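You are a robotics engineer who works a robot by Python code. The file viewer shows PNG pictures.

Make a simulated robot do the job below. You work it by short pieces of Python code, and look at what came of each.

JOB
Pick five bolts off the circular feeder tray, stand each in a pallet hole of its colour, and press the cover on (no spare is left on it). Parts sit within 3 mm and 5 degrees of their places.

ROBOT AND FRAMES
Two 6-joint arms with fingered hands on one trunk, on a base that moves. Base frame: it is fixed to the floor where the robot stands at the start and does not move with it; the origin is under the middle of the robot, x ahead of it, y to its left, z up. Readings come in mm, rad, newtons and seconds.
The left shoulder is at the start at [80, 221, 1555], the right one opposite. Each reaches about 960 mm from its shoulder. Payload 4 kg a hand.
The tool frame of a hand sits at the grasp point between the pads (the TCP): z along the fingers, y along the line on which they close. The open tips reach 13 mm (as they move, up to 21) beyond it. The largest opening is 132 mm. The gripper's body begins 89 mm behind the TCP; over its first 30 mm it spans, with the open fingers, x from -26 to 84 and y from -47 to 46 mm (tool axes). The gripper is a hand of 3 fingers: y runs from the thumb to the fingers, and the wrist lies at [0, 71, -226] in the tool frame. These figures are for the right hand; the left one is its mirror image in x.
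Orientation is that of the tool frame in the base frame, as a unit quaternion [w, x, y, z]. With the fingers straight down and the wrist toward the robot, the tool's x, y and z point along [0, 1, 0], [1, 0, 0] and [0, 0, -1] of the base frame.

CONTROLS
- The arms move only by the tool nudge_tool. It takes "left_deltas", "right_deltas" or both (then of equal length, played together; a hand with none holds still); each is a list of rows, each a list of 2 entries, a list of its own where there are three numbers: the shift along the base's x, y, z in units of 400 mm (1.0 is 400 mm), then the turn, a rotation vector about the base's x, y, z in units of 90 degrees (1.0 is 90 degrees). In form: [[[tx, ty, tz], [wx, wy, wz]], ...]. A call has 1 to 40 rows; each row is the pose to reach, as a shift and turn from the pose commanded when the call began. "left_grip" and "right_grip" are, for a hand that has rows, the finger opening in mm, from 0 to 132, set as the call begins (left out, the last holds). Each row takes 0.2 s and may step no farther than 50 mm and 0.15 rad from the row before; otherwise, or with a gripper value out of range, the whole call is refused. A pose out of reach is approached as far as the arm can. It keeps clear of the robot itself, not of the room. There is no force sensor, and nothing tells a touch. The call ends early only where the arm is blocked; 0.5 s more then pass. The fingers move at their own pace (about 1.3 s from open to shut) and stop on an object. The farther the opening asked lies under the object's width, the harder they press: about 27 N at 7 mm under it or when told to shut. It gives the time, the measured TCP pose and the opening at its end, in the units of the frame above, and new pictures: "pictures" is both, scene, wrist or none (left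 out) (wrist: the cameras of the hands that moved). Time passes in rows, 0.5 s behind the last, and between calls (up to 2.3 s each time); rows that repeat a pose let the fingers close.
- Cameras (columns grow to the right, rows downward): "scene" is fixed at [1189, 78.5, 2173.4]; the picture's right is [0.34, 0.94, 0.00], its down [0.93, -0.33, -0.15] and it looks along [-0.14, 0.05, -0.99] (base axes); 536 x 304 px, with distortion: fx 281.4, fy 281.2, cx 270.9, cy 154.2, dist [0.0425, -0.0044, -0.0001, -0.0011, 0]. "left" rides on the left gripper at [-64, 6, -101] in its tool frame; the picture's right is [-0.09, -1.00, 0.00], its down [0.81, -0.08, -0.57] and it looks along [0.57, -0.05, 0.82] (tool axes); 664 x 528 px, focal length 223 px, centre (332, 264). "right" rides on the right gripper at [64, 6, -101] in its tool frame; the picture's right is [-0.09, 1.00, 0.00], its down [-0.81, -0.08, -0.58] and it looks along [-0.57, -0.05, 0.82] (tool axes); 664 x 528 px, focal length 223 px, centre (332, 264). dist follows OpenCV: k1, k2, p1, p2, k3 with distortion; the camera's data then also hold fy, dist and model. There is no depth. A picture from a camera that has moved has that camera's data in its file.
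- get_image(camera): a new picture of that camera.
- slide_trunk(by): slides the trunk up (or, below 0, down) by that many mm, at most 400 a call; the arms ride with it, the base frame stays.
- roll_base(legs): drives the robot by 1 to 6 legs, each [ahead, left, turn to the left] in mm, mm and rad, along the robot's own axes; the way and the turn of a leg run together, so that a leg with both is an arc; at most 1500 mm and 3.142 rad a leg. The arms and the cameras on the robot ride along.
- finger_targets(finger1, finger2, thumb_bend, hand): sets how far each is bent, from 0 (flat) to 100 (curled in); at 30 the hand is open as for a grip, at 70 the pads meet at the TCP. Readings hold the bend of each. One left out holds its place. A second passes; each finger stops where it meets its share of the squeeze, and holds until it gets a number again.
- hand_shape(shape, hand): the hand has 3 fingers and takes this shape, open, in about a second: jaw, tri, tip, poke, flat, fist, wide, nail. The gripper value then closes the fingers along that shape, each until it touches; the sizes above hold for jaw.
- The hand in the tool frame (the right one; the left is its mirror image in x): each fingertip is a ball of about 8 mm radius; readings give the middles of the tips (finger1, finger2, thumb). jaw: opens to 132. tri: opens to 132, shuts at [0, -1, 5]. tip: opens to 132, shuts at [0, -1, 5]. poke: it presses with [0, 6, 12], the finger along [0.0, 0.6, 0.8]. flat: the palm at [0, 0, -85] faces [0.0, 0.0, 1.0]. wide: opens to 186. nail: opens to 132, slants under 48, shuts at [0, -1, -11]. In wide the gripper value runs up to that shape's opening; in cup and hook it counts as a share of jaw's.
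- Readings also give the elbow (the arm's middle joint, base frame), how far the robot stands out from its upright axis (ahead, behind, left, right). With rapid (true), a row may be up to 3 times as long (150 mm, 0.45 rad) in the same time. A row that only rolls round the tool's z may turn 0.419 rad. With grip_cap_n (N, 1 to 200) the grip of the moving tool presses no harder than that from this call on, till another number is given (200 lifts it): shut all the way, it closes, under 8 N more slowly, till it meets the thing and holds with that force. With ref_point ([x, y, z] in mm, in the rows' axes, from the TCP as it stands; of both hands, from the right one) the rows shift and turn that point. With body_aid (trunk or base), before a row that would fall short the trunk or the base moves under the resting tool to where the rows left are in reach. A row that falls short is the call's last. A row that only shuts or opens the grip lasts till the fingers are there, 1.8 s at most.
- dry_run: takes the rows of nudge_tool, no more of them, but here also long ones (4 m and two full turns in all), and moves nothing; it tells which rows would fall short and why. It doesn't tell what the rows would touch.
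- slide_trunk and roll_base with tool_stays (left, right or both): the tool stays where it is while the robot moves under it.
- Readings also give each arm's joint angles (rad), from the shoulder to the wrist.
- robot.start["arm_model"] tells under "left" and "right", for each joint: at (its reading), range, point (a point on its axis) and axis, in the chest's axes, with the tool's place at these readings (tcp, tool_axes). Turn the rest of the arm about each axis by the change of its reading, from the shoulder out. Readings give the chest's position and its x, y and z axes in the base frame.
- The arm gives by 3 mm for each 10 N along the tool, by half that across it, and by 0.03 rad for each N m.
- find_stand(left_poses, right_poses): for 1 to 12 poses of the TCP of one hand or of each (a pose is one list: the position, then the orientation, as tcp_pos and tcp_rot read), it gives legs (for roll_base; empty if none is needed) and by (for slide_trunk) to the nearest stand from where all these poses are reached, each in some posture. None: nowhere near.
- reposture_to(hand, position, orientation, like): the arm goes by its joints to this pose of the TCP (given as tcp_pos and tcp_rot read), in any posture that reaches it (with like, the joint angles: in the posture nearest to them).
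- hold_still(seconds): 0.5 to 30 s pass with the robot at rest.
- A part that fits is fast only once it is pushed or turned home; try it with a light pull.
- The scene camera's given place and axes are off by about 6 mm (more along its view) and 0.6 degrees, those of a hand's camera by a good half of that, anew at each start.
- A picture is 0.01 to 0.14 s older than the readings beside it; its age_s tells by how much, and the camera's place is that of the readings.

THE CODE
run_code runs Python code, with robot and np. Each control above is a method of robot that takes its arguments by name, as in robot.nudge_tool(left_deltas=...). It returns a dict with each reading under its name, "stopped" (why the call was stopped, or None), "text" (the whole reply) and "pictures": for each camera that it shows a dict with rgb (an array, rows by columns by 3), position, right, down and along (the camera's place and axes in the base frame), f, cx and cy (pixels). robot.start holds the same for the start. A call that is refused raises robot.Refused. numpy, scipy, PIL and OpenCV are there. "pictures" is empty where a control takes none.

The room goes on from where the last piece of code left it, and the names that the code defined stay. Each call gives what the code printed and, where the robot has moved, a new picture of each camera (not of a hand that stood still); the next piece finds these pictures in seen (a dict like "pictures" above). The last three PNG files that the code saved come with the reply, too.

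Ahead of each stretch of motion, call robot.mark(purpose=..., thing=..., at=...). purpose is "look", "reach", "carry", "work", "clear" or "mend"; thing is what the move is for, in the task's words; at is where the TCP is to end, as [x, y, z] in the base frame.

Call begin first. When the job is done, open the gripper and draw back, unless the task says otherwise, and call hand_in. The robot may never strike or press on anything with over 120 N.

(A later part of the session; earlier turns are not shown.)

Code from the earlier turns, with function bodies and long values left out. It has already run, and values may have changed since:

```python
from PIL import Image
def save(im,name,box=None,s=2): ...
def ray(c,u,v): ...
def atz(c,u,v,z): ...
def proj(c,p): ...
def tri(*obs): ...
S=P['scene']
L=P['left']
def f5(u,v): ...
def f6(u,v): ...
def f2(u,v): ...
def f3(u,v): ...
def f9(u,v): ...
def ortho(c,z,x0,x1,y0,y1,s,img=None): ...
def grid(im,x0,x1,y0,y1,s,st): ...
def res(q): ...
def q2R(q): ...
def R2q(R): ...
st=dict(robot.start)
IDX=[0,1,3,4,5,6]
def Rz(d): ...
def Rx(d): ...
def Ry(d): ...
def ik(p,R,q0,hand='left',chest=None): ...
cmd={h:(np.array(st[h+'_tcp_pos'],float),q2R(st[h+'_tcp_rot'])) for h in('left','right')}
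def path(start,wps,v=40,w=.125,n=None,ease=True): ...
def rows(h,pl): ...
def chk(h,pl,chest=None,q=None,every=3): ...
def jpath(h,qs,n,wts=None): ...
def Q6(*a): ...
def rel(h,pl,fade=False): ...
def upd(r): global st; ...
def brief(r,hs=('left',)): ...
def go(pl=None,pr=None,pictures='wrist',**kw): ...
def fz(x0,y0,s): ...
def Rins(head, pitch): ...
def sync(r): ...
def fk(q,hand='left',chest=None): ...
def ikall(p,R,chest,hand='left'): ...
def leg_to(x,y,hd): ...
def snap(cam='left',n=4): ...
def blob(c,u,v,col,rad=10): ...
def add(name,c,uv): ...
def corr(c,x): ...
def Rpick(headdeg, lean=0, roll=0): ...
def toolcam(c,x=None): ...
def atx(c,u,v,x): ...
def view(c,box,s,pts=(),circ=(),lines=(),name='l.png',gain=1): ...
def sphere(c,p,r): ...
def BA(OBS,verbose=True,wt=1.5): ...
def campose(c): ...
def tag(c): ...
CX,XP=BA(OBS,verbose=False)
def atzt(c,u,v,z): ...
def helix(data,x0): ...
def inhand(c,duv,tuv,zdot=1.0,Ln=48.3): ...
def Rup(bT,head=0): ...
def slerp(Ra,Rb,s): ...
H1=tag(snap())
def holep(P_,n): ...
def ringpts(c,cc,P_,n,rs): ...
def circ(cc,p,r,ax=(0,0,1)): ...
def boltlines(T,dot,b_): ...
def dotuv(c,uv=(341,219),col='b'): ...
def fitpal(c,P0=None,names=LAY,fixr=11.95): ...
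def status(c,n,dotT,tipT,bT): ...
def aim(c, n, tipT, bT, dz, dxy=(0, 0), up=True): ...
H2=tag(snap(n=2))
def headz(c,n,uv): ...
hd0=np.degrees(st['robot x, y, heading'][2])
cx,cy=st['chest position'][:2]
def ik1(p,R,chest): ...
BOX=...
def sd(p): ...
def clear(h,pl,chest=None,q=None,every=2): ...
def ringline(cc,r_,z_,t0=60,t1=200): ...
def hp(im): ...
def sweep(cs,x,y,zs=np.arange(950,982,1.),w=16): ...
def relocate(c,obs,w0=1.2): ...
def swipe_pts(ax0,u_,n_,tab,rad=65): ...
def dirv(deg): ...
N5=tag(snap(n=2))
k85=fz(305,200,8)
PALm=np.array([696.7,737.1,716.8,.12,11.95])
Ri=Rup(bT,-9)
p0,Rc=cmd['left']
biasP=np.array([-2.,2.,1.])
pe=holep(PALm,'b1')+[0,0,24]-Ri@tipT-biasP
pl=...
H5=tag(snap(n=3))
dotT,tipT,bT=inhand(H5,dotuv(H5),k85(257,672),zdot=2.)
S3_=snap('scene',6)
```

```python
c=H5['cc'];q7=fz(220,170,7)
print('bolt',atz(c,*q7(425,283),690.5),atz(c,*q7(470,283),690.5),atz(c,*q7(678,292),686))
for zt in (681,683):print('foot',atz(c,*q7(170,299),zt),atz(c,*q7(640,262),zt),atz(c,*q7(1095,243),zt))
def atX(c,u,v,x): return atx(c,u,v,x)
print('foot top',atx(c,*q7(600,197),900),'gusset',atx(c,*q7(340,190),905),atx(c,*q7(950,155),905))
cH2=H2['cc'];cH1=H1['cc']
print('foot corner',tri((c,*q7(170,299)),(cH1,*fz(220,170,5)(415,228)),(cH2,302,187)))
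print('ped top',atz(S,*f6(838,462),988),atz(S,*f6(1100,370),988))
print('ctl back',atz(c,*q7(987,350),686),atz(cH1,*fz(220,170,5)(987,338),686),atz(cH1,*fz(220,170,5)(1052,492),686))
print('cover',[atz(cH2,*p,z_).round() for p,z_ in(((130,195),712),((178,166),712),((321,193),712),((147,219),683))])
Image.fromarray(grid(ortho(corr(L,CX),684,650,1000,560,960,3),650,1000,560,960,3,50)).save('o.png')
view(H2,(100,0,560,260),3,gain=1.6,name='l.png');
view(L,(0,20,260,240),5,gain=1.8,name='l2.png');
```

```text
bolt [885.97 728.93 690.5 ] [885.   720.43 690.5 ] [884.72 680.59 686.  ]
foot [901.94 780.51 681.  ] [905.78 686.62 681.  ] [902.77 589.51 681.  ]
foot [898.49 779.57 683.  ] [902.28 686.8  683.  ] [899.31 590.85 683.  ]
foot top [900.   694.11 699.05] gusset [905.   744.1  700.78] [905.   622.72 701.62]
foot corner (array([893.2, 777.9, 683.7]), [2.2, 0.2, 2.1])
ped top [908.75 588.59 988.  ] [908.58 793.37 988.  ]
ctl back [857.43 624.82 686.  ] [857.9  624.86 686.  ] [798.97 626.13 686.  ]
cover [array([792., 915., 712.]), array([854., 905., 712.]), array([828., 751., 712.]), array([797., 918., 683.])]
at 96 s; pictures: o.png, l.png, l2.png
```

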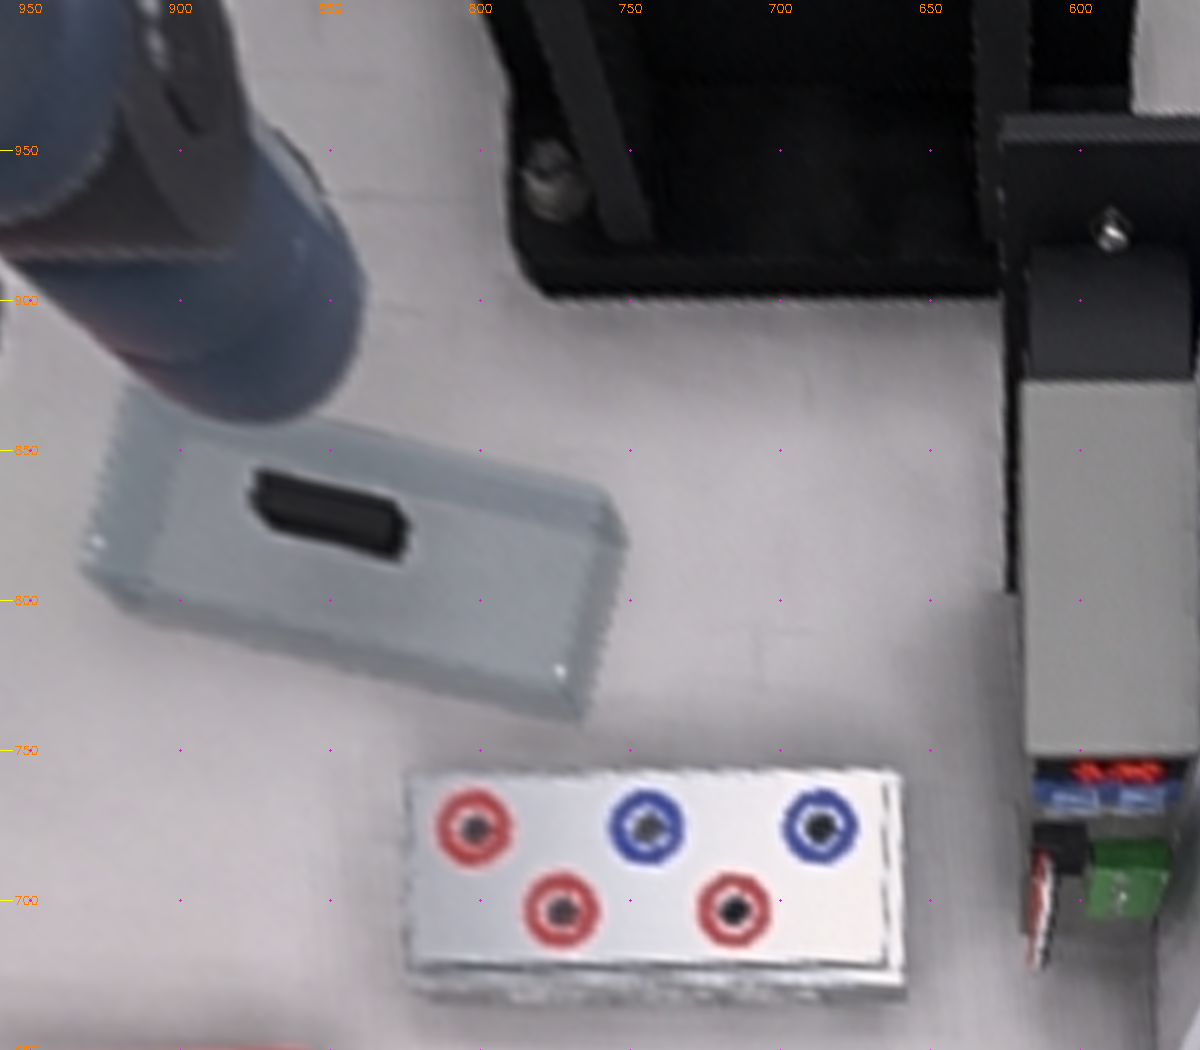

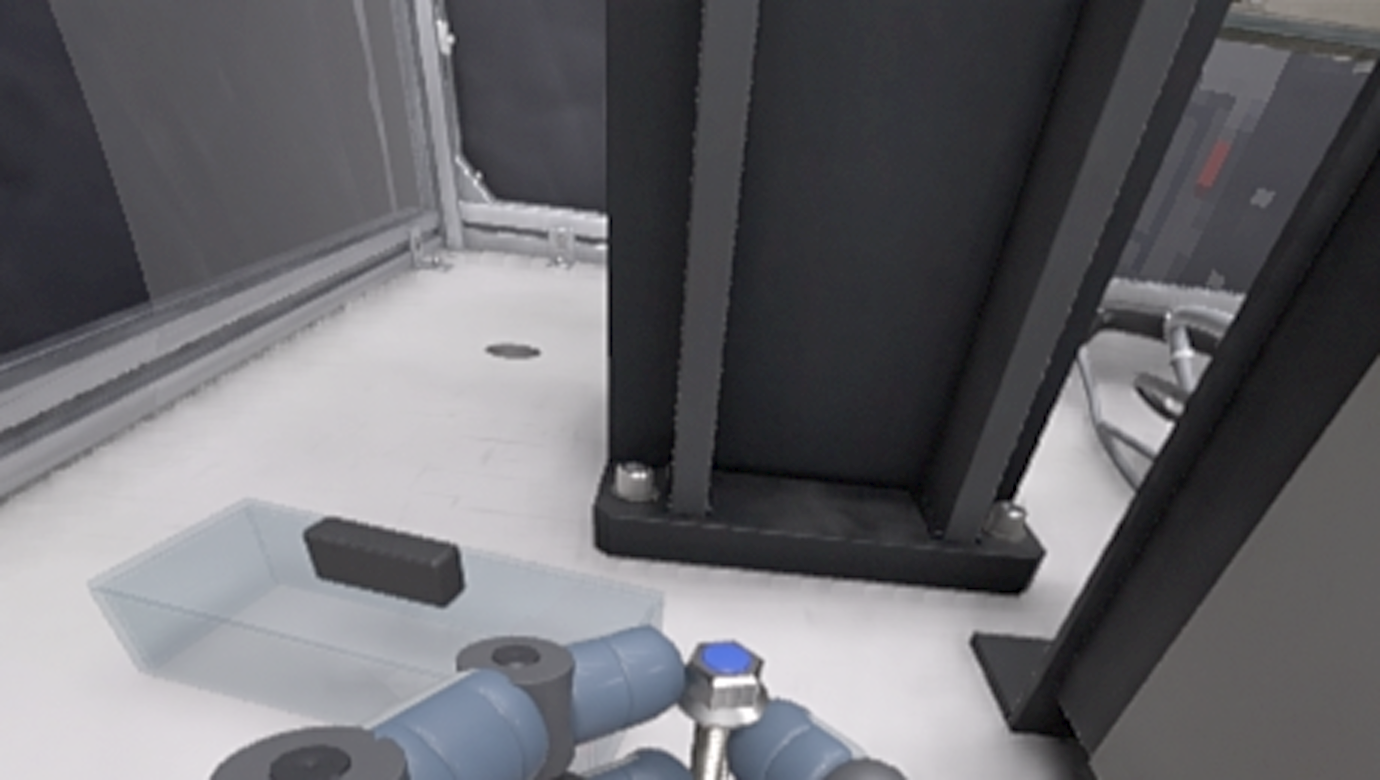

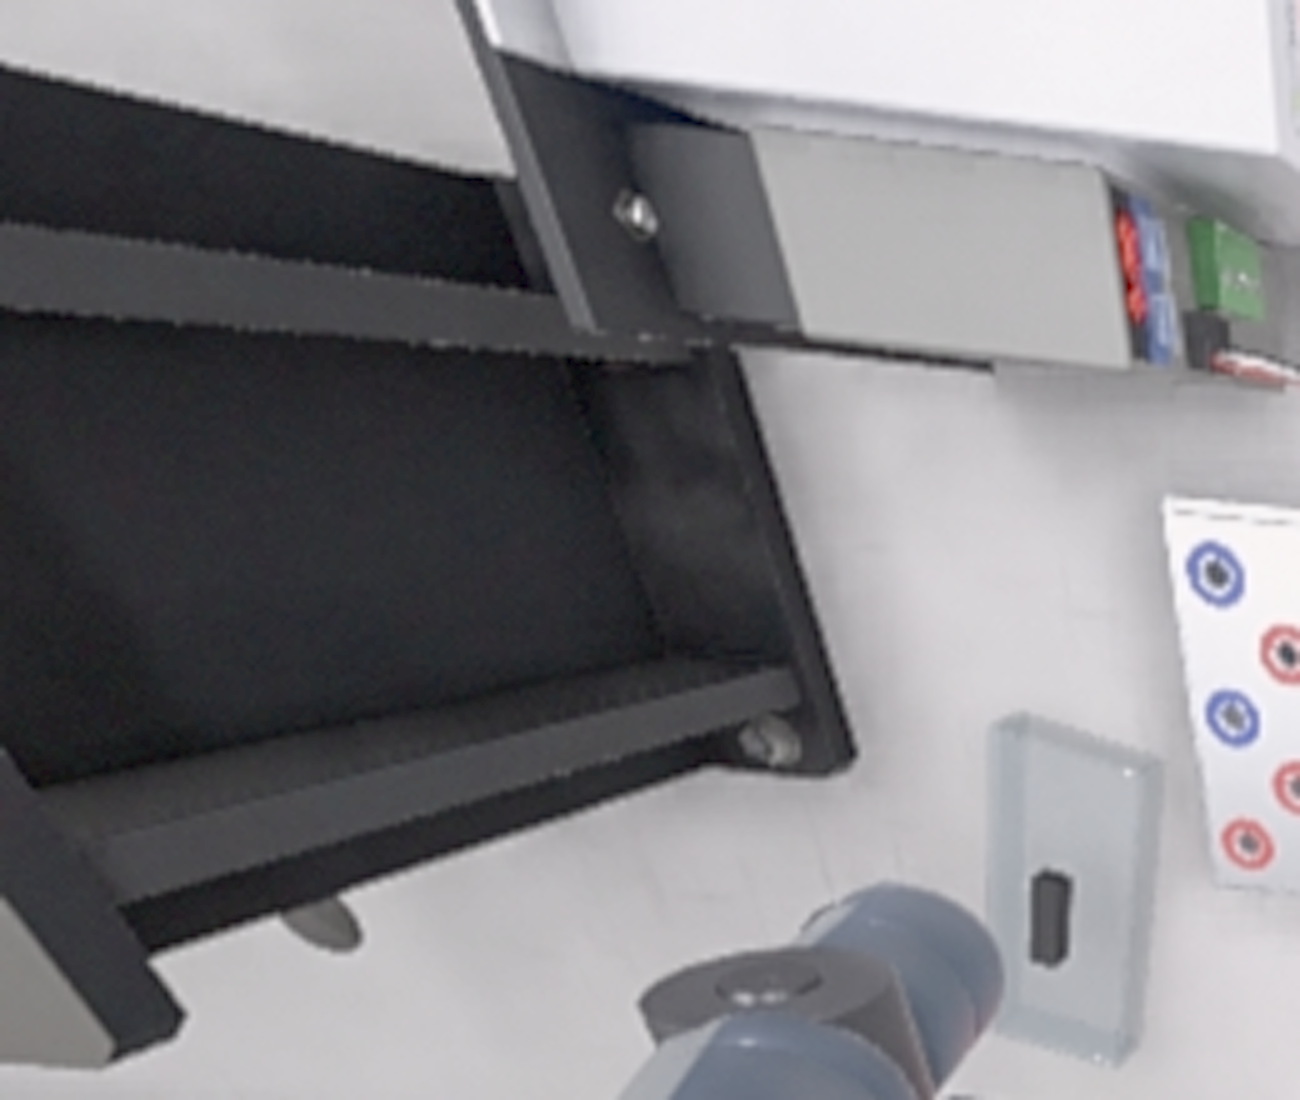

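```python
BOX[0]=((637,505,680),(800,574,878));BOX[5]=((908,586,972),(1125,794,992))
BOX+= [((668,574,680),(790,623,862)),((790,490,680),(802,627,885)),((907,737,680),(950,753,975)),((907,615,680),(950,631,975)),((950,590,680),(1050,780,975)),((900,586,680),(1100,782,699)),((760,752,680),(860,915,713)),((812,812,680),(835,865,730))]
p0,Rc=cmd['left'];Rd=Rpick(90,0,16);print(Rd)
pl=path(cmd['left'],[([712,712,830],slerp(Rc,Rd,.2)),([790,716,815],Rd)],v=40,w=.125)
q=clear('left',pl)
for cz in (1324,1280):
    clear('left',[(np.array([877,705,694.]),Rd),(np.array([830,712,680.]),Rpick(90))],chest=[cx,cy,cz,hd0],q=q,every=1)
print(robot.dry_run(left_deltas=rows('left',pl))['text'][:150])
```

```text
[[-0.   -0.96  0.28]
 [-1.    0.   -0.  ]
 [ 0.   -0.28 -0.96]]
0 [708. 689. 780.] [ 1.63  0.23  1.02  1.29 -1.84 -0.31] 0.0 arm 65 7 hand 21 10
2 [710. 706. 818.] [ 1.63  0.16  1.27  1.38 -1.79  0.06] 0.0 arm 85 10 hand 25 10
4 [714. 712. 830.] [ 1.61  0.1   1.42  1.42 -1.67  0.36] 0.0 arm 75 10 hand 20 10
6 [719. 714. 830.] [ 1.57  0.06  1.52  1.4  -1.52  0.63] 0.0 arm 63 10 hand 18 10
8 [727. 714. 829.] [ 1.51  0.04  1.6   1.34 -1.37  0.91] 0.0 arm 54 10 hand 21 10
10 [737. 715. 828.] [ 1.45  0.05  1.65  1.24 -1.23  1.21] 0.0 arm 52 10 hand 31 10
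12 [750. 716. 826.] [ 1.38  0.08  1.67  1.09 -1.13  1.53] 0.0 arm 58 10 hand 43 10
14 [764. 716. 823.] [ 1.32  0.14  1.64  0.91 -1.07  1.86] 0.0 arm 70 10 hand 42 11
16 [781. 716. 818.] [ 1.27  0.23  1.57  0.74 -1.05  2.17] 0.0 arm 75 11 hand 59 11
18 [790. 716. 815.] [ 1.25  0.28  1.51  0.66 -1.05  2.33] 0.0 arm 73 11 hand 68 11
0 [877. 705. 694.] [ 1.13  0.55  0.73  0.93 -0.61  1.95] 0.0 arm 25 10 hand 0 4
1 [830. 712. 680.] [ 1.13  0.6   0.7   0.54 -0.76  2.26] 0.0 arm 31 12 hand 0 4
0 [877. 705. 694.] [ 1.13  0.49  0.96  0.77 -0.72  2.16] 0.0 arm 9 10 hand 0 4
1 [830. 712. 680.] [ 1.13  0.54  0.94  0.46 -0.92  2.38] 0.0 arm 23 10 hand 0 4
every row is in reach
left fingertips at the last pose, as now bent (base frame): [[784.0, 731.0, 809.0], [785.0, 707.0, 809.0], [794.0, 719.0, 813.0]
at 96 s; pictures: scene
```

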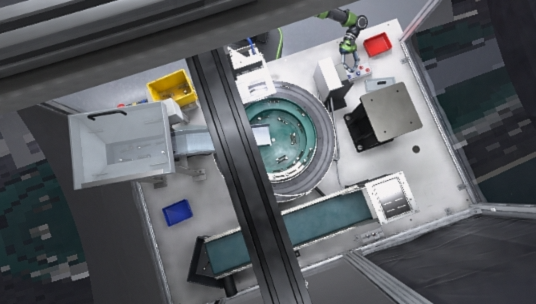

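```python
def clear(h,pl,chest=None,q=None,every=2):
    q=np.array(st[h+'_joint angles']) if q is None else q;sx=-1 if h=='left' else 1
    for i,(p,R) in enumerate(pl):
        q,e=ik(p,R,q,h,chest);pts=fk(q,h,chest)[2];s=np.linspace(0,1,10)[:,None]
        arm=np.vstack([pts[2]*(1-s)+pts[3]*s,pts[3]*(1-s)+pts[4]*s,pts[4]*(1-s)+pts[5]*s,pts[5]*(1-s)+(p+R@[0,0,-150])*s])
        hp=np.array([[sx*x,y,z] for x in(-26,30,84) for y in(-47,0,46) for z in(-89,-119)]+[[x,66,-55] for x in(-24,24)]+[[x,-72,-55] for x in(-12,12)])@R.T+p
        da,ia=sd(arm);dh,ih=sd(hp)
        if i%every==0 or i==len(pl)-1 or e>2: print(i,p.round(),q[IDX],round(e,1),'arm',round(da.min()-50),ia[da.argmin()],da.argmin(),'hand',round(dh.min()),ih[dh.argmin()])
    return q
for cz in (1324,1350):
    clear('left',[(np.array([877,705,694.]),Rd),(np.array([830,712,680.]),Rpick(90))],chest=[cx,cy,cz,hd0],q=q,every=1)
robot.mark(purpose='mend',thing='fallen blue bolt by the pedestal',at=[790,716,815])
r=go(pl,left_grip=30)
r=robot.hand_shape(shape='nail',hand='left');upd(r)
F1=tag(snap());view(F1,(130,60,600,400),3,gain=1.3);
```

```text
0 [877. 705. 694.] [ 1.13  0.55  0.73  0.93 -0.61  1.95] 0.0 arm 15 10 25 hand 10 12
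1 [830. 712. 680.] [ 1.13  0.6   0.7   0.54 -0.76  2.26] 0.0 arm 29 10 25 hand 14 12
0 [877. 705. 694.] [ 1.13  0.63  0.5   1.13 -0.53  1.71] 0.0 arm 26 10 26 hand 10 12
1 [830. 712. 680.] [ 1.13  0.68  0.45  0.65 -0.63  2.13] 0.0 arm 31 12 39 hand 14 12
t 100.7 stopped None chest [116.2, 255.0, 1323.7] [112.8, 256.3, -0.545]
left [786.  718.4 814.2] err [-4.   2.4 -0.8] rot err deg [ 0.3  -0.26  0.21] w 28.7 q [1.269, 0.264, 0.0, 1.532, 0.681, -1.063, 2.309] tips [[-12.6, 23.6, 4.6], [12.0, 23.4, 5.7], [-0.2, -24.3, 4.0]]
at 102 s; pictures: scene, left, l.png
```

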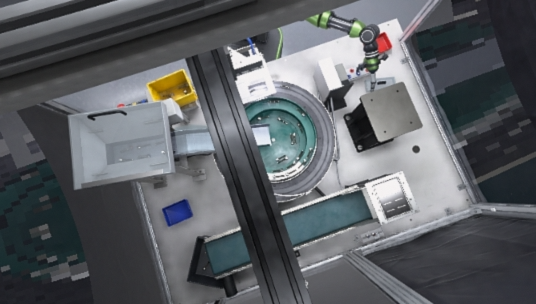

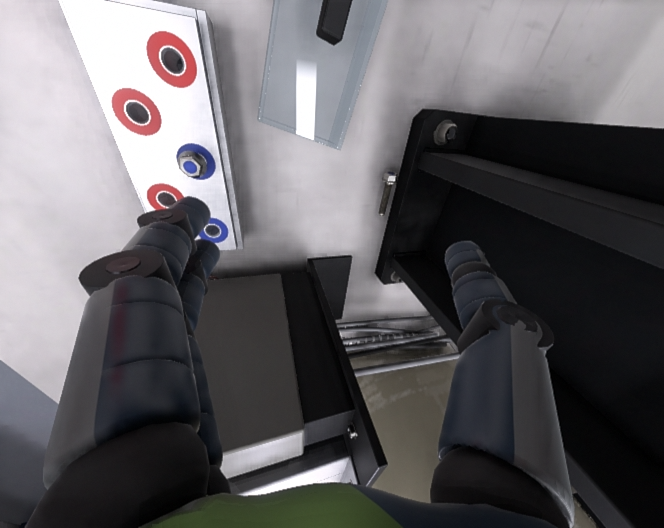

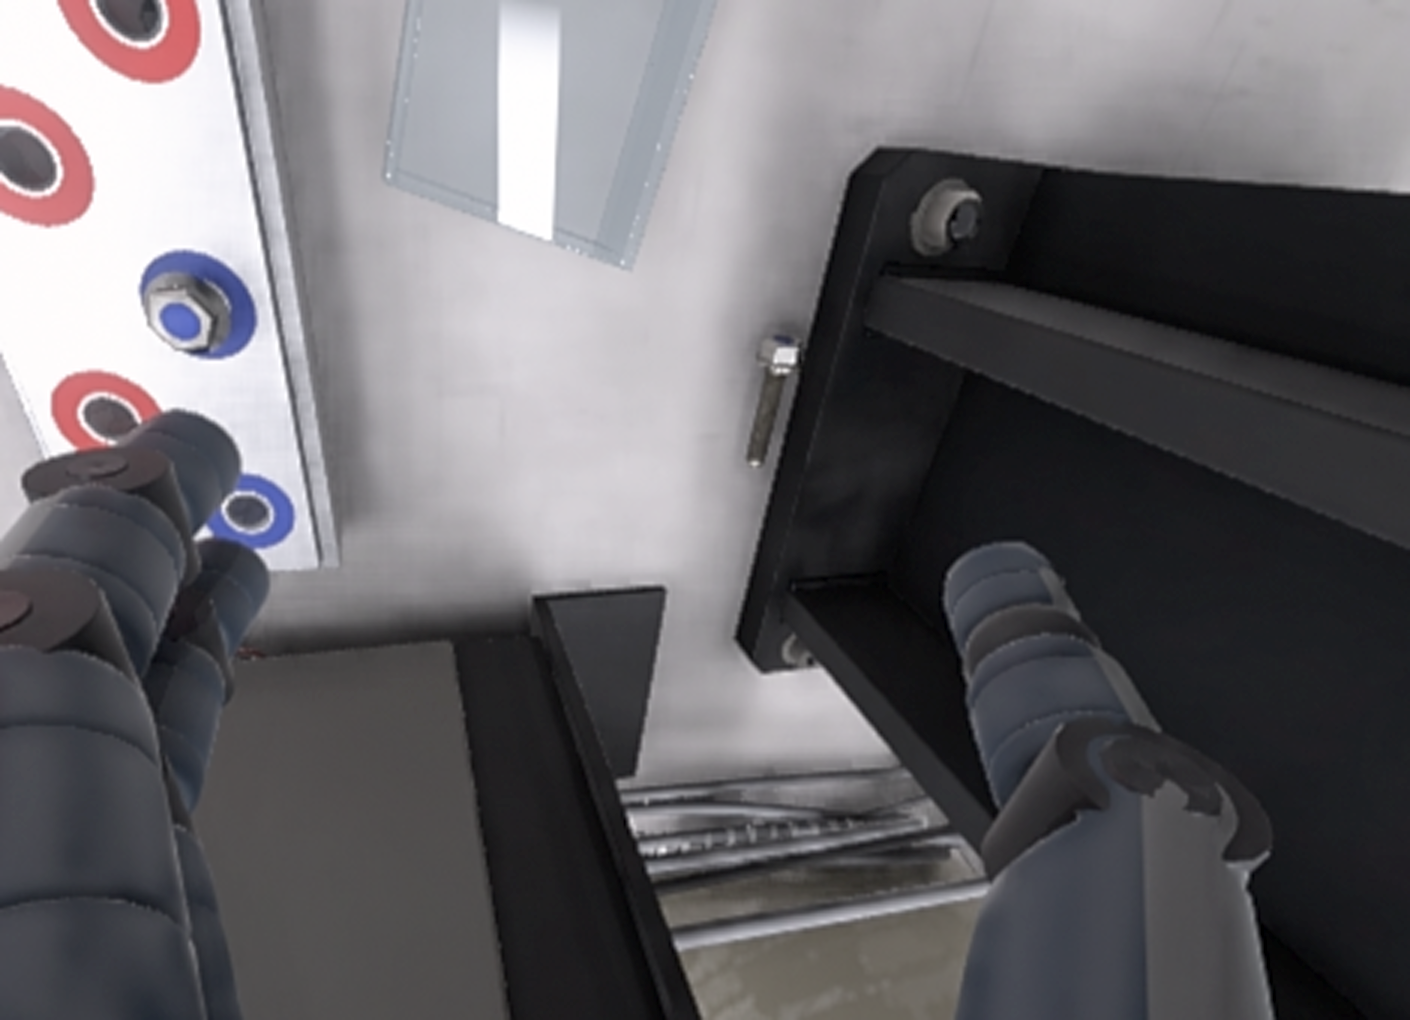

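```python
PF=fitpal(F1,[700,737,717,.1,11.95],names=['r3','r2','r1','b1'])
c=F1['cc'];f3_=fz(130,60,3);sh=PF[:3]-H5['pal'][:3];print(sh)
cH=dict(H5['cc']);cH['position']=cH['position']+sh
print('dot',tri((c,*f3_(786,341)),(cH,*q7(421,283))),'tip',tri((c,*f3_(756,460)),(cH,*q7(674,292))))
print('foot corner',tri((c,*f3_(850,178)),(cH,*q7(170,299))),tri((c,*f3_(736,637)),(cH,*q7(1095,243))))
print('ctl foot',tri((c,*f3_(665,590)),(cH,*q7(987,350))))
print('table hole',atz(corr(L,CX),*f5(1000,533),682),XP['th2'])
view(F1,(360,160,420,230),14,gain=1.5);
```

```text
pallet [698.94 738.3  719.4    0.04  11.93  -1.87   4.45] n {'r3': 60, 'r2': 60, 'r1': 35, 'b1': 31} rms 0.08
[3.   0.33 2.56]
dot (array([884.7, 729.6, 695.5]), [0.1, 0.1]) tip (array([889.4, 682.1, 687.2]), [0.7, 0.7])
foot corner (array([897.7, 778.2, 688.1]), [0.7, 0.7]) (array([902. , 591.5, 685.5]), [0.3, 0.3])
ctl foot (array([858.4, 625.7, 690. ]), [0.1, 0.1])
table hole [488.8  707.04 682.  ] [489.32 707.17 681.3 ]
at 102 s; pictures: l.png
```

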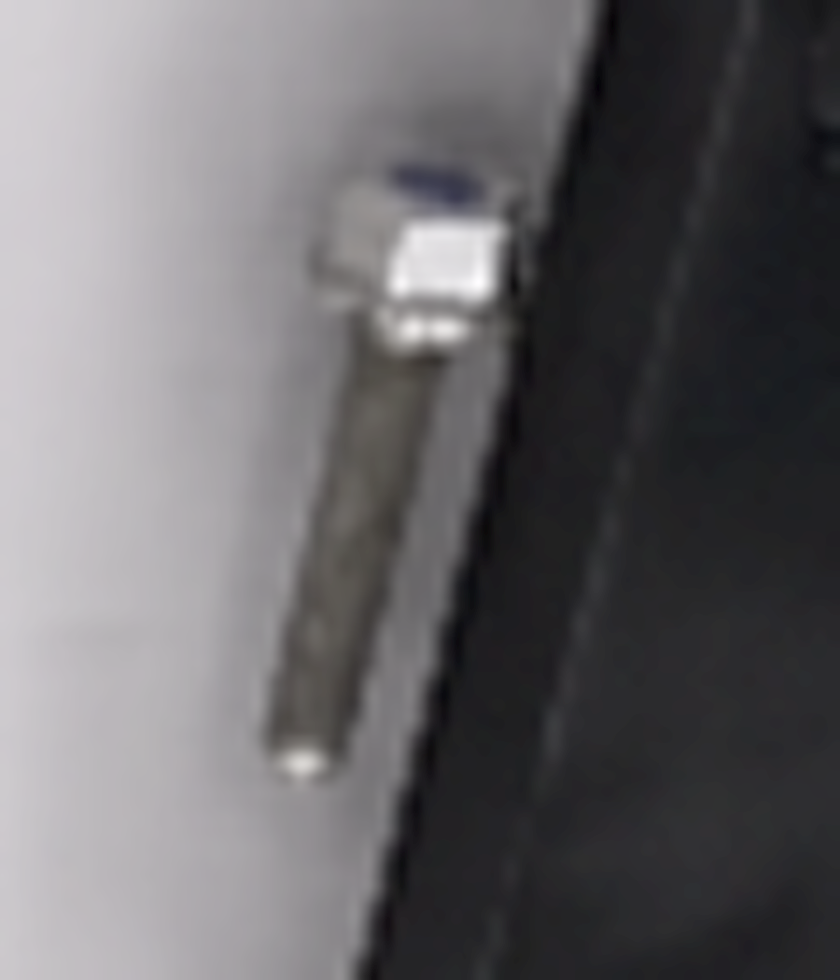

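```python
f14=fz(360,160,14)
dot=atz(c,*f14(438,184),694.2);tp=atz(c,*f14(305,752),689.4);print(dot,tp,np.linalg.norm(dot-tp))
print('foot bottom',[atz(c,*f14(*p),685).round(1) for p in((603,0),(515,360),(360,970))])
print('foot top',[atx(c,*f14(*p),902).round(1) for p in((755,0),(600,560),(485,970))])
print('rib',atz(c,*f3_(880,277),701),atz(c,*f3_(865,325),701),'web',atz(c,*f3_(962,375),701))
print('cover corner',atz(c,*f3_(630,268),714),atz(c,*f3_(385,182),714))
```

```text
[884.33 729.99 694.2 ] [887.32 683.46 689.4 ] 46.870968782675845
foot bottom [array([900.1, 741.4, 685. ]), array([900.5, 714.7, 685. ]), array([900.8, 660.5, 685. ])]
foot top [array([902. , 744.7, 701. ]), array([902. , 704.2, 701.4]), array([902. , 668.7, 701.6])]
rib [910.43 751.91 701.  ] [910.18 737.02 701.  ] web [958.94 721.03 701.  ]
cover corner [819.65 751.71 714.  ] [756.44 766.66 714.  ]
at 102 s; pictures: none, as the robot has not moved
```

```python
Rd=Rpick(92,0,11);THn=np.array([0,-15.3,-14.7])
off=cmd['left'][0]-F1['pw'];print(off)
ball=np.array([891.5,708,702.+9]);tg=ball-Rd@THn+off;print(tg)
p0,Rc=cmd['left']
pl=path(cmd['left'],[(p0+[12,-3,-22],slerp(Rc,Rd,.3)),(tg+[-14,0,32],Rd),(tg,Rd)],v=14,w=.05)
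print(len(pl));clear('left',pl,every=3)
robot.mark(purpose='mend',thing='fallen blue bolt, to be dragged from the pedestal foot',at=(tg-off).round().tolist())
r=go(pl,left_grip=14,grip_cap_n=15)
F2=tag(snap());view(F2,(250,150,450,330),6,gain=1.4);
```

```text
[ 2.43 -2.15 -0.62]
[881.73 705.43 693.04]
14
0 [792. 715. 810.] [ 1.25  0.28  1.49  0.66 -1.04  2.33] 0.0 arm 69 11 39 hand 61 12
3 [811. 711. 781.] [ 1.2   0.33  1.36  0.63 -0.96  2.32] 0.0 arm 45 11 39 hand 41 12
6 [840. 708. 755.] [ 1.16  0.4   1.18  0.62 -0.86  2.32] 0.0 arm 32 11 39 hand 18 12
9 [866. 705. 728.] [ 1.12  0.5   0.95  0.63 -0.74  2.28] 0.0 arm 27 12 39 hand 13 12
12 [880. 705. 697.] [ 1.11  0.6   0.69  0.75 -0.61  2.14] 0.0 arm 14 12 39 hand 1 12
13 [882. 705. 693.] [ 1.11  0.62  0.64  0.78 -0.59  2.11] 0.0 arm 13 12 39 hand 1 12
t 104.9 stopped None chest [116.5, 255.4, 1323.3] [112.8, 256.3, -0.545]
left [879.  709.3 694.5] err [-2.7  3.9  1.5] rot err deg [ 0.23  0.21 -0.19] w 13.4 q [1.117, 0.583, 0.0, 0.714, 0.75, -0.623, 2.131] tips [[-11.5, 14.3, -10.6], [11.6, 13.5, -11.3], [0.3, -15.5, -11.9]]
at 105 s; pictures: scene, left, l.png
```

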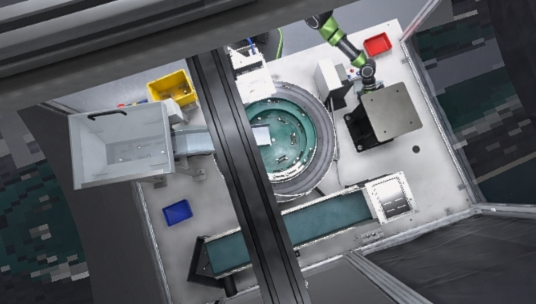

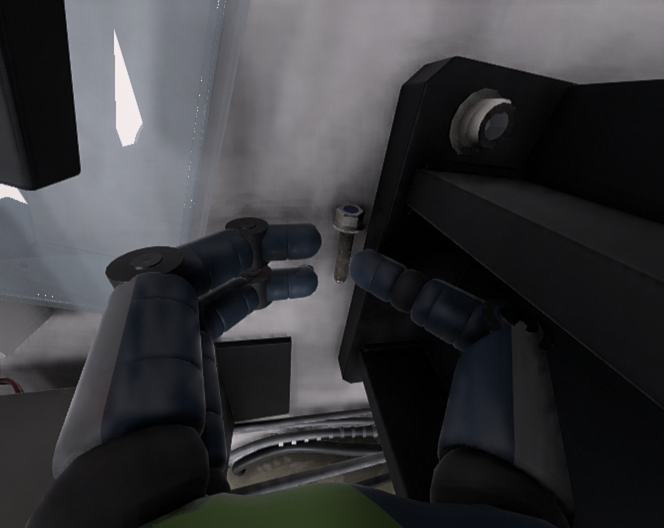

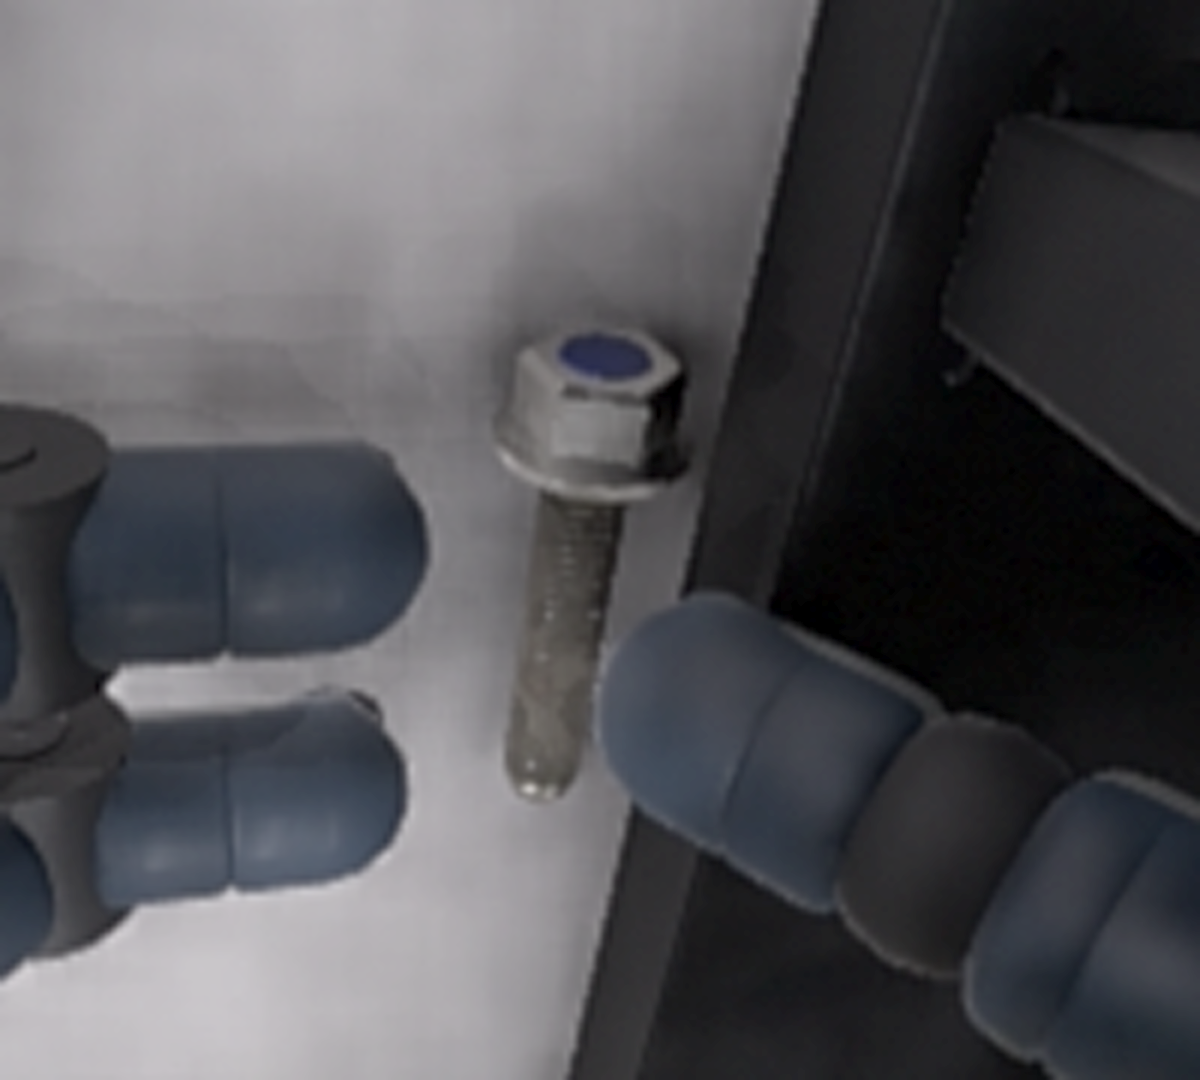

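```python
n6=fz(250,150,6);cF=F1['cc']
c2_=corr(F2,CX)
print(tri((cF,*f14(438,184)),(c2_,*n6(605,356))),tri((cF,*f3_(880,277)),(c2_,*n6(1003,120))),tri((cF,*f3_(850,178)),(c2_,402,86)))
relocate(F2,[(dot,n6(605,356)),(atz(cF,*f3_(850,178),685),(402,86)),(atz(cF,*f3_(665,590),689),(291,338)),(atz(cF,*f3_(880,277),701),n6(1003,120))])
c=F2['cc'];dot=atz(c,*n6(605,356),694.2);tp=atz(c,*n6(541,775),689.4);print(dot,tp,np.linalg.norm(dot-tp),'foot',atz(c,*n6(690,580),685))
bc=F2['pw']+F2['Rw']@THn;print('ball',bc,'axis at ball',dot+(tp-dot)*22/48)
off=cmd['left'][0]-bc
```

```text
(array([885.9, 729.7, 691. ]), [0.5, 0.5]) (array([899.7, 754.4, 714.9]), [0.7, 0.7]) (array([895.6, 778.2, 692.8]), [0.8, 0.8])
shift [-0.01 -1.38  2.04] res [-1.52 -1.64 -1.44  3.08 -1.28  1.04  3.6  -2.24]
[885.24 729.22 694.2 ] [888.25 681.94 689.4 ] 47.61969873025946 foot [901.32 703.04 685.  ]
ball [891.04 707.07 713.69] axis at ball [886.62 707.55 692.  ]
at 105 s; pictures: none, as the robot has not moved
```

```python
c=c2_
for zz in (692,694,696): print(zz,np.linalg.norm(atz(c,*n6(495,435),zz-.8)-atz(c,*n6(693,458),zz-.8)),np.linalg.norm(atz(c,*n6(605,356),zz)-atz(c,*n6(541,775),zz-4.8)))
p0,Rc=cmd['left']
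tab=[(1.3,-5),(1.5,-9),(1,-10.5),(-3,-10.7),(-9,-10.7),(-16,-10.7),(-23,-10.7),(-30,-10.7),(-37,-10.7),(-44,-10.7),(-49,-10.7),(-51,-10),(-50,-4),(-50,6)]
pl=[(p0+[dx,-dx*.0,dz],Rc) for dx,dz in tab]
robot.mark(purpose='mend',thing='fallen blue bolt, dragged into the open',at=(pl[-1][0]+[-3,3,1]).round().tolist())
r=go(pl)
F3=tag(snap());view(F3,(250,150,450,330),6,gain=1.4);
```

```text
692 17.794756410648592 47.69061328075999
694 17.438796256028986 46.819884173029656
696 17.08283610140927 45.94934500133956
t 109.0 stopped None chest [116.5, 255.6, 1323.3] [112.8, 256.3, -0.545]
left [830.4 708.6 697.6] err [-1.3  3.2 -1.4] rot err deg [ 0.15  0.13 -0.19] w 13.9 q [1.169, 0.405, 0.0, 1.023, 0.686, -0.754, 2.203] tips [[-12.2, 15.8, -9.5], [11.6, 13.5, -11.3], [0.3, -15.5, -11.9]]
at 109 s; pictures: scene, left, l.png
```

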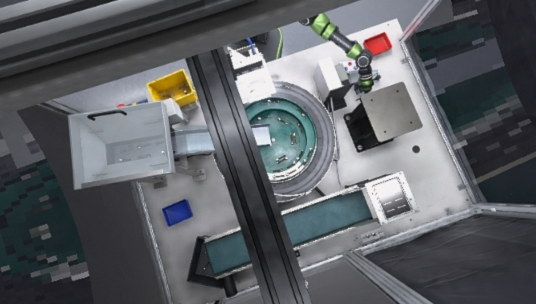

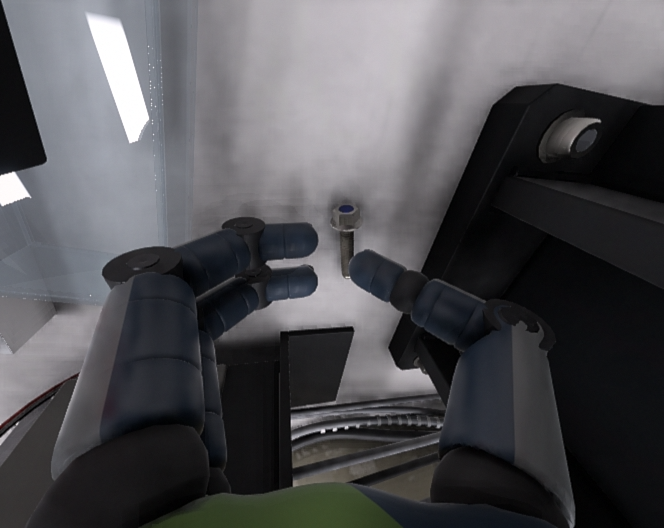

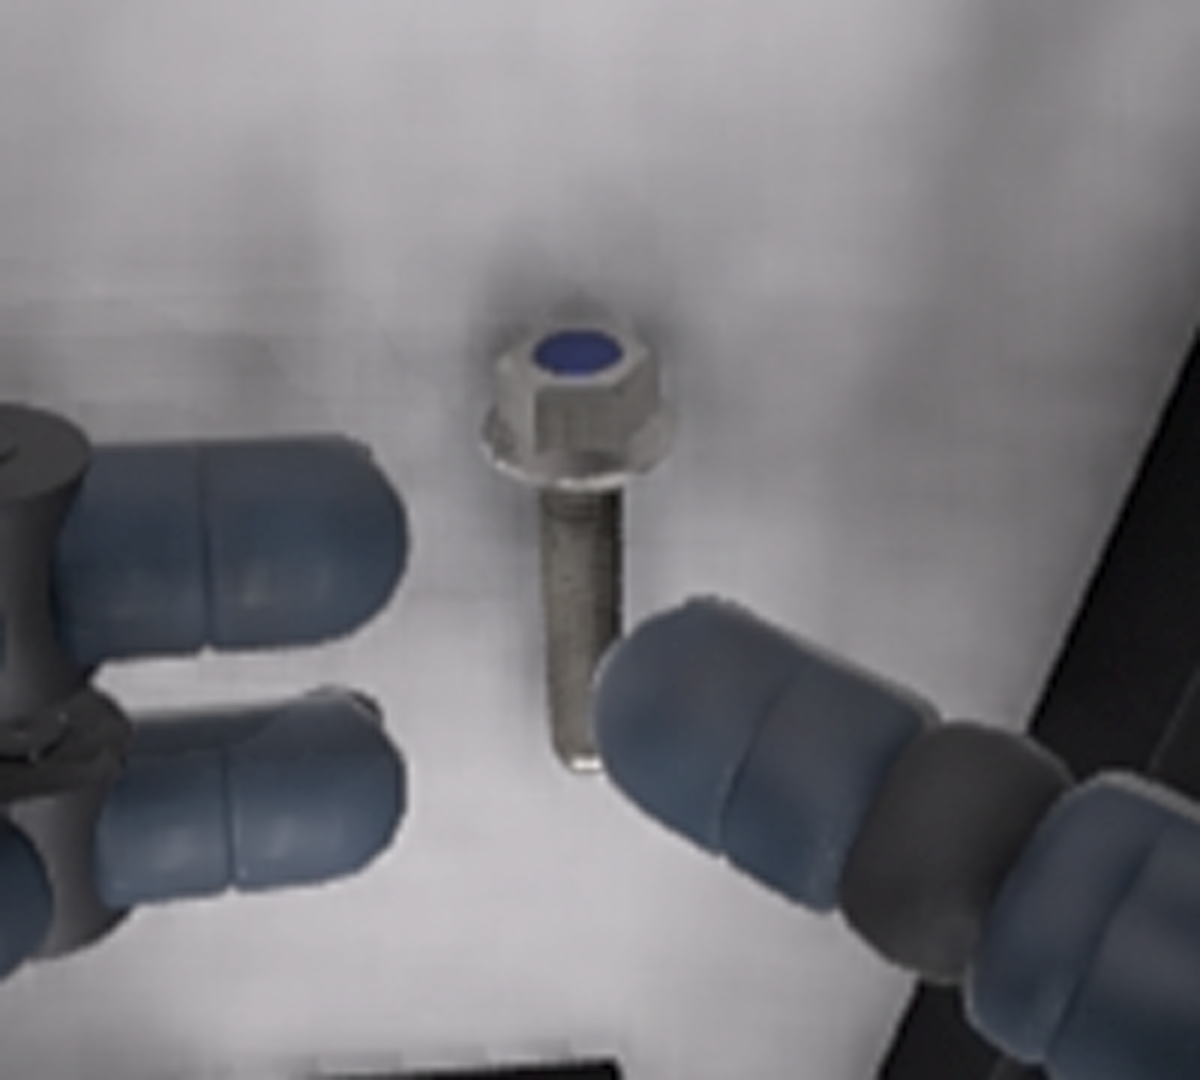

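```python
c=corr(F3,CX)
for zz in (693,695,697):
    dot=atz(c,*n6(577,352),zz);tp=atz(c,*n6(588,748),zz-4.7);hd=np.degrees(np.arctan2(*(dot-tp)[1::-1]));print(dot,tp,hd,np.linalg.norm(dot-tp),np.linalg.norm(atz(c,*n6(481,432),zz-.8)-atz(c,*n6(679,425),zz-.8)))
dot=atz(c,*n6(577,352),694);tp=atz(c,*n6(588,748),689.3);hd=np.degrees(np.arctan2(*(dot-tp)[1::-1]))
off=np.array([2.4,-2.9,.5])
Rg=Rpick(hd,0,-2);gp=dot-17.5*dirv(hd);gp[2]=680.3
tg=gp+off+[0,0,-2]
pl=path(cmd['left'],[(tg+[0,0,14],Rg)],n=3)+[(tg+[0,0,dz],Rg) for dz in (7,3,.8,0)]
clear('left',pl,every=6)
robot.mark(purpose='reach',thing='fallen blue bolt',at=gp.round().tolist())
r=go(pl,left_grip=27)
F4=tag(snap());print(F4['tcp']-cmd['left'][0],F4['tcp']);view(F4,(250,170,450,350),6,gain=1.4);
```

```text
[834.64 729.86 693.  ] [844.81 684.18 688.3 ] 102.54546463678768 47.031437244785806 17.78514380547177
[834.02 730.63 695.  ] [844.02 685.76 690.3 ] 102.5694798940301 46.206582020546726 17.44306484776813
[833.4  731.39 697.  ] [843.24 687.34 692.3 ] 102.59437735822232 45.38188908600181 17.100985890064482
0 [835. 707. 697.] [ 1.13  0.47  0.93  0.54 -0.73  2.37] 0.0 arm 22 10 26 hand 14 12
6 [841. 710. 679.] [ 1.09  0.63  0.64  0.32 -0.66  2.62] 0.0 arm 16 12 39 hand 0 12
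t 111.4 stopped None chest [116.6, 255.7, 1323.3] [112.8, 256.3, -0.545]
left [837.4 713.5 679.4] err [-3.1  3.2  0.6] rot err deg [ 0.01 -0.29  0.11] w 27.2 q [1.101, 0.592, 0.0, 0.714, 0.328, -0.691, 2.616] tips [[-12.2, 22.4, -9.5], [12.1, 20.6, -11.3], [0.2, -22.9, -12.6]]
[-3.93  2.06 -0.1 ] [836.6  712.33 678.7 ]
at 111 s; pictures: scene, left, l.png
```

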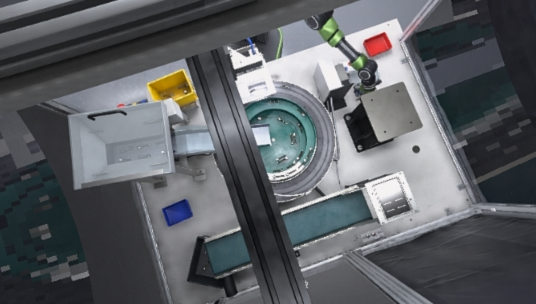

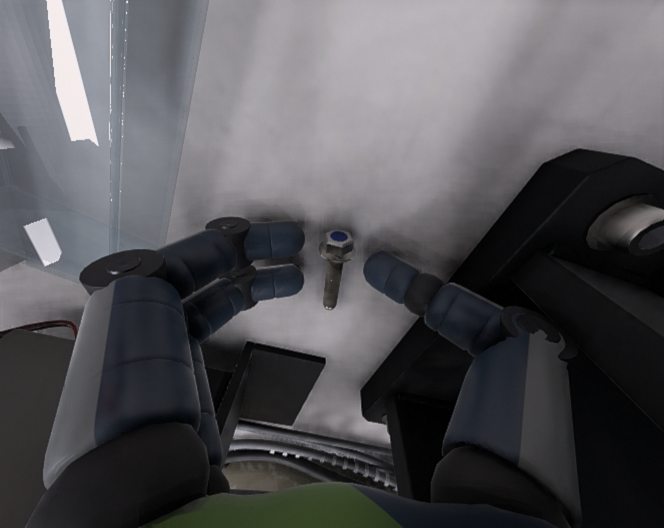

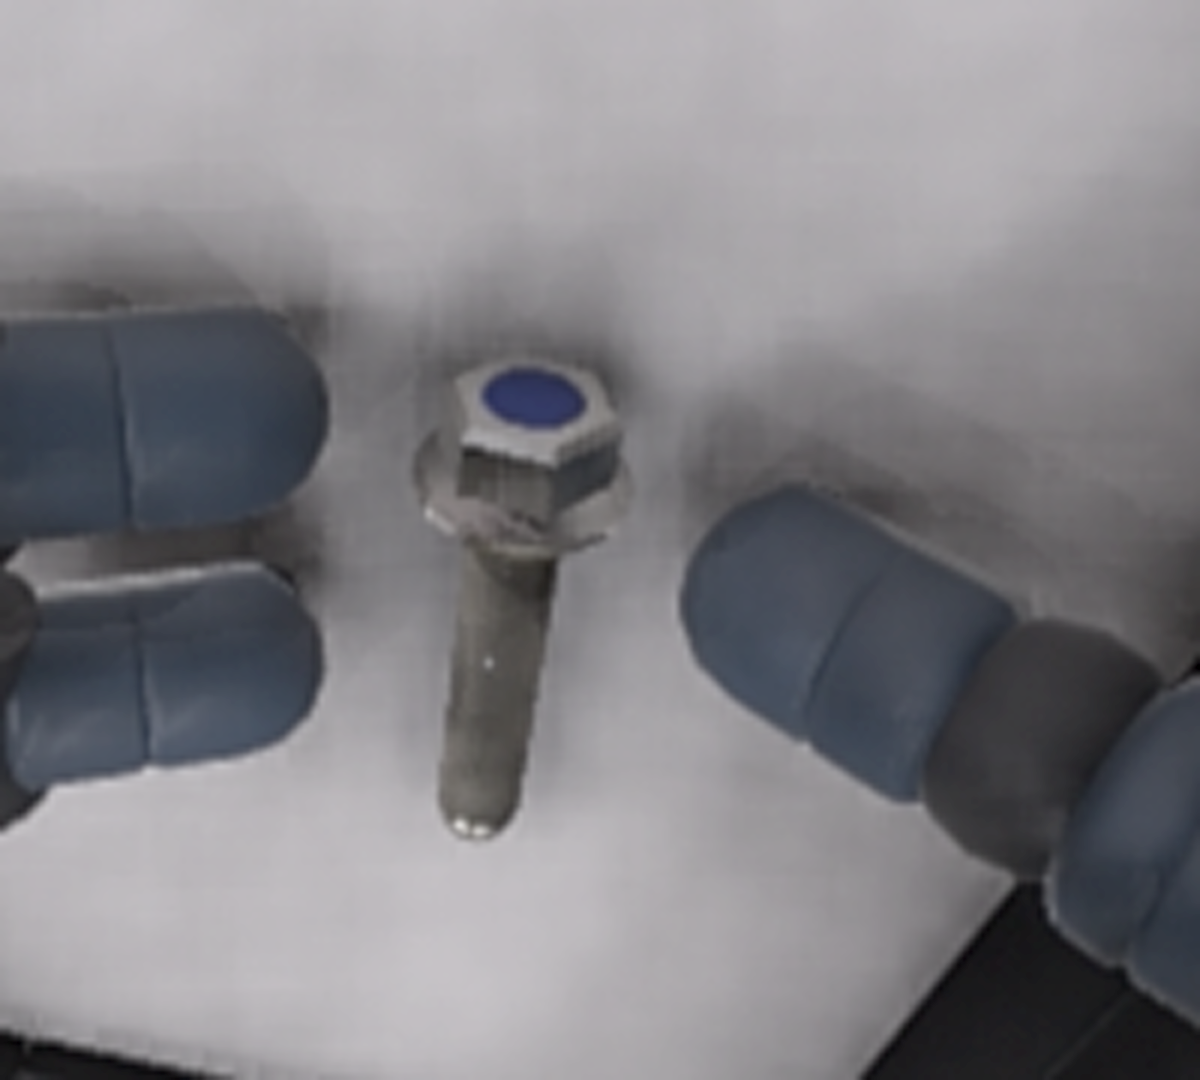

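```python
import inspect
print(BOX)
c=snap('left');view(c,(232,150,442,330),4,name='l.png')
```

```text
[((637, 505, 680), (800, 574, 878)), ((605, 100, 1030), (785, 246, 1050)), ((590, 100, 1030), (615, 246, 1082)), ((535, 20, 680), (590, 72, 2000)), ((475, -400, 0), (1400, 1060, 683)), ((908, 586, 972), (1125, 794, 992)), ((560, 1015, 680), (1400, 1070, 2000)), ((538, 826, 680), (645, 965, 722)), ((665, 660, 680), (735, 815, 718)), ((530, 60, 990), (600, 240, 1090)), ((668, 574, 680), (790, 623, 862)), ((790, 490, 680), (802, 627, 885)), ((907, 737, 680), (950, 753, 975)), ((907, 615, 680), (950, 631, 975)), ((950, 590, 680), (1050, 780, 975)), ((900, 586, 680), (1100, 782, 699)), ((760, 752, 680), (860, 915, 713)), ((812, 812, 680), (835, 865, 730))]
at 111 s; pictures: l.png
```

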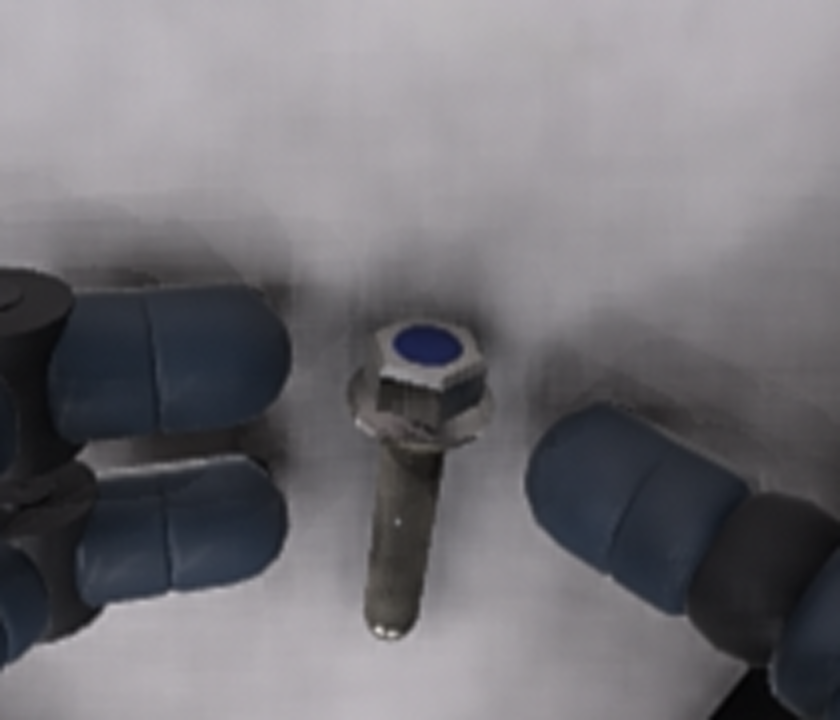

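```python
robot.mark(purpose='mend',thing='fallen blue bolt',at=[837,713,678])
p,R=cmd['left'];p2=p+[0,0,-0.8]
r=go(pl=[(p2,R)]*8,left_grip=0,grip_cap_n=5)
c=tag(snap('left'));view(c,(232,150,442,330),4,name='l.png');G1=c
```

```text
t 113.7 stopped None chest [116.6, 255.6, 1323.3] [112.8, 256.3, -0.545]
left [836.5 713.9 677.7] err [-4.   3.6 -0.3] rot err deg [-0.01 -0.13 -0.13] w 6.8 q [1.101, 0.593, 0.0, 0.709, 0.33, -0.688, 2.615] tips [[-12.0, 12.1, -10.6], [12.3, 7.5, -11.6], [0.3, -12.7, -13.2]]
at 114 s; pictures: scene, left, l.png
```

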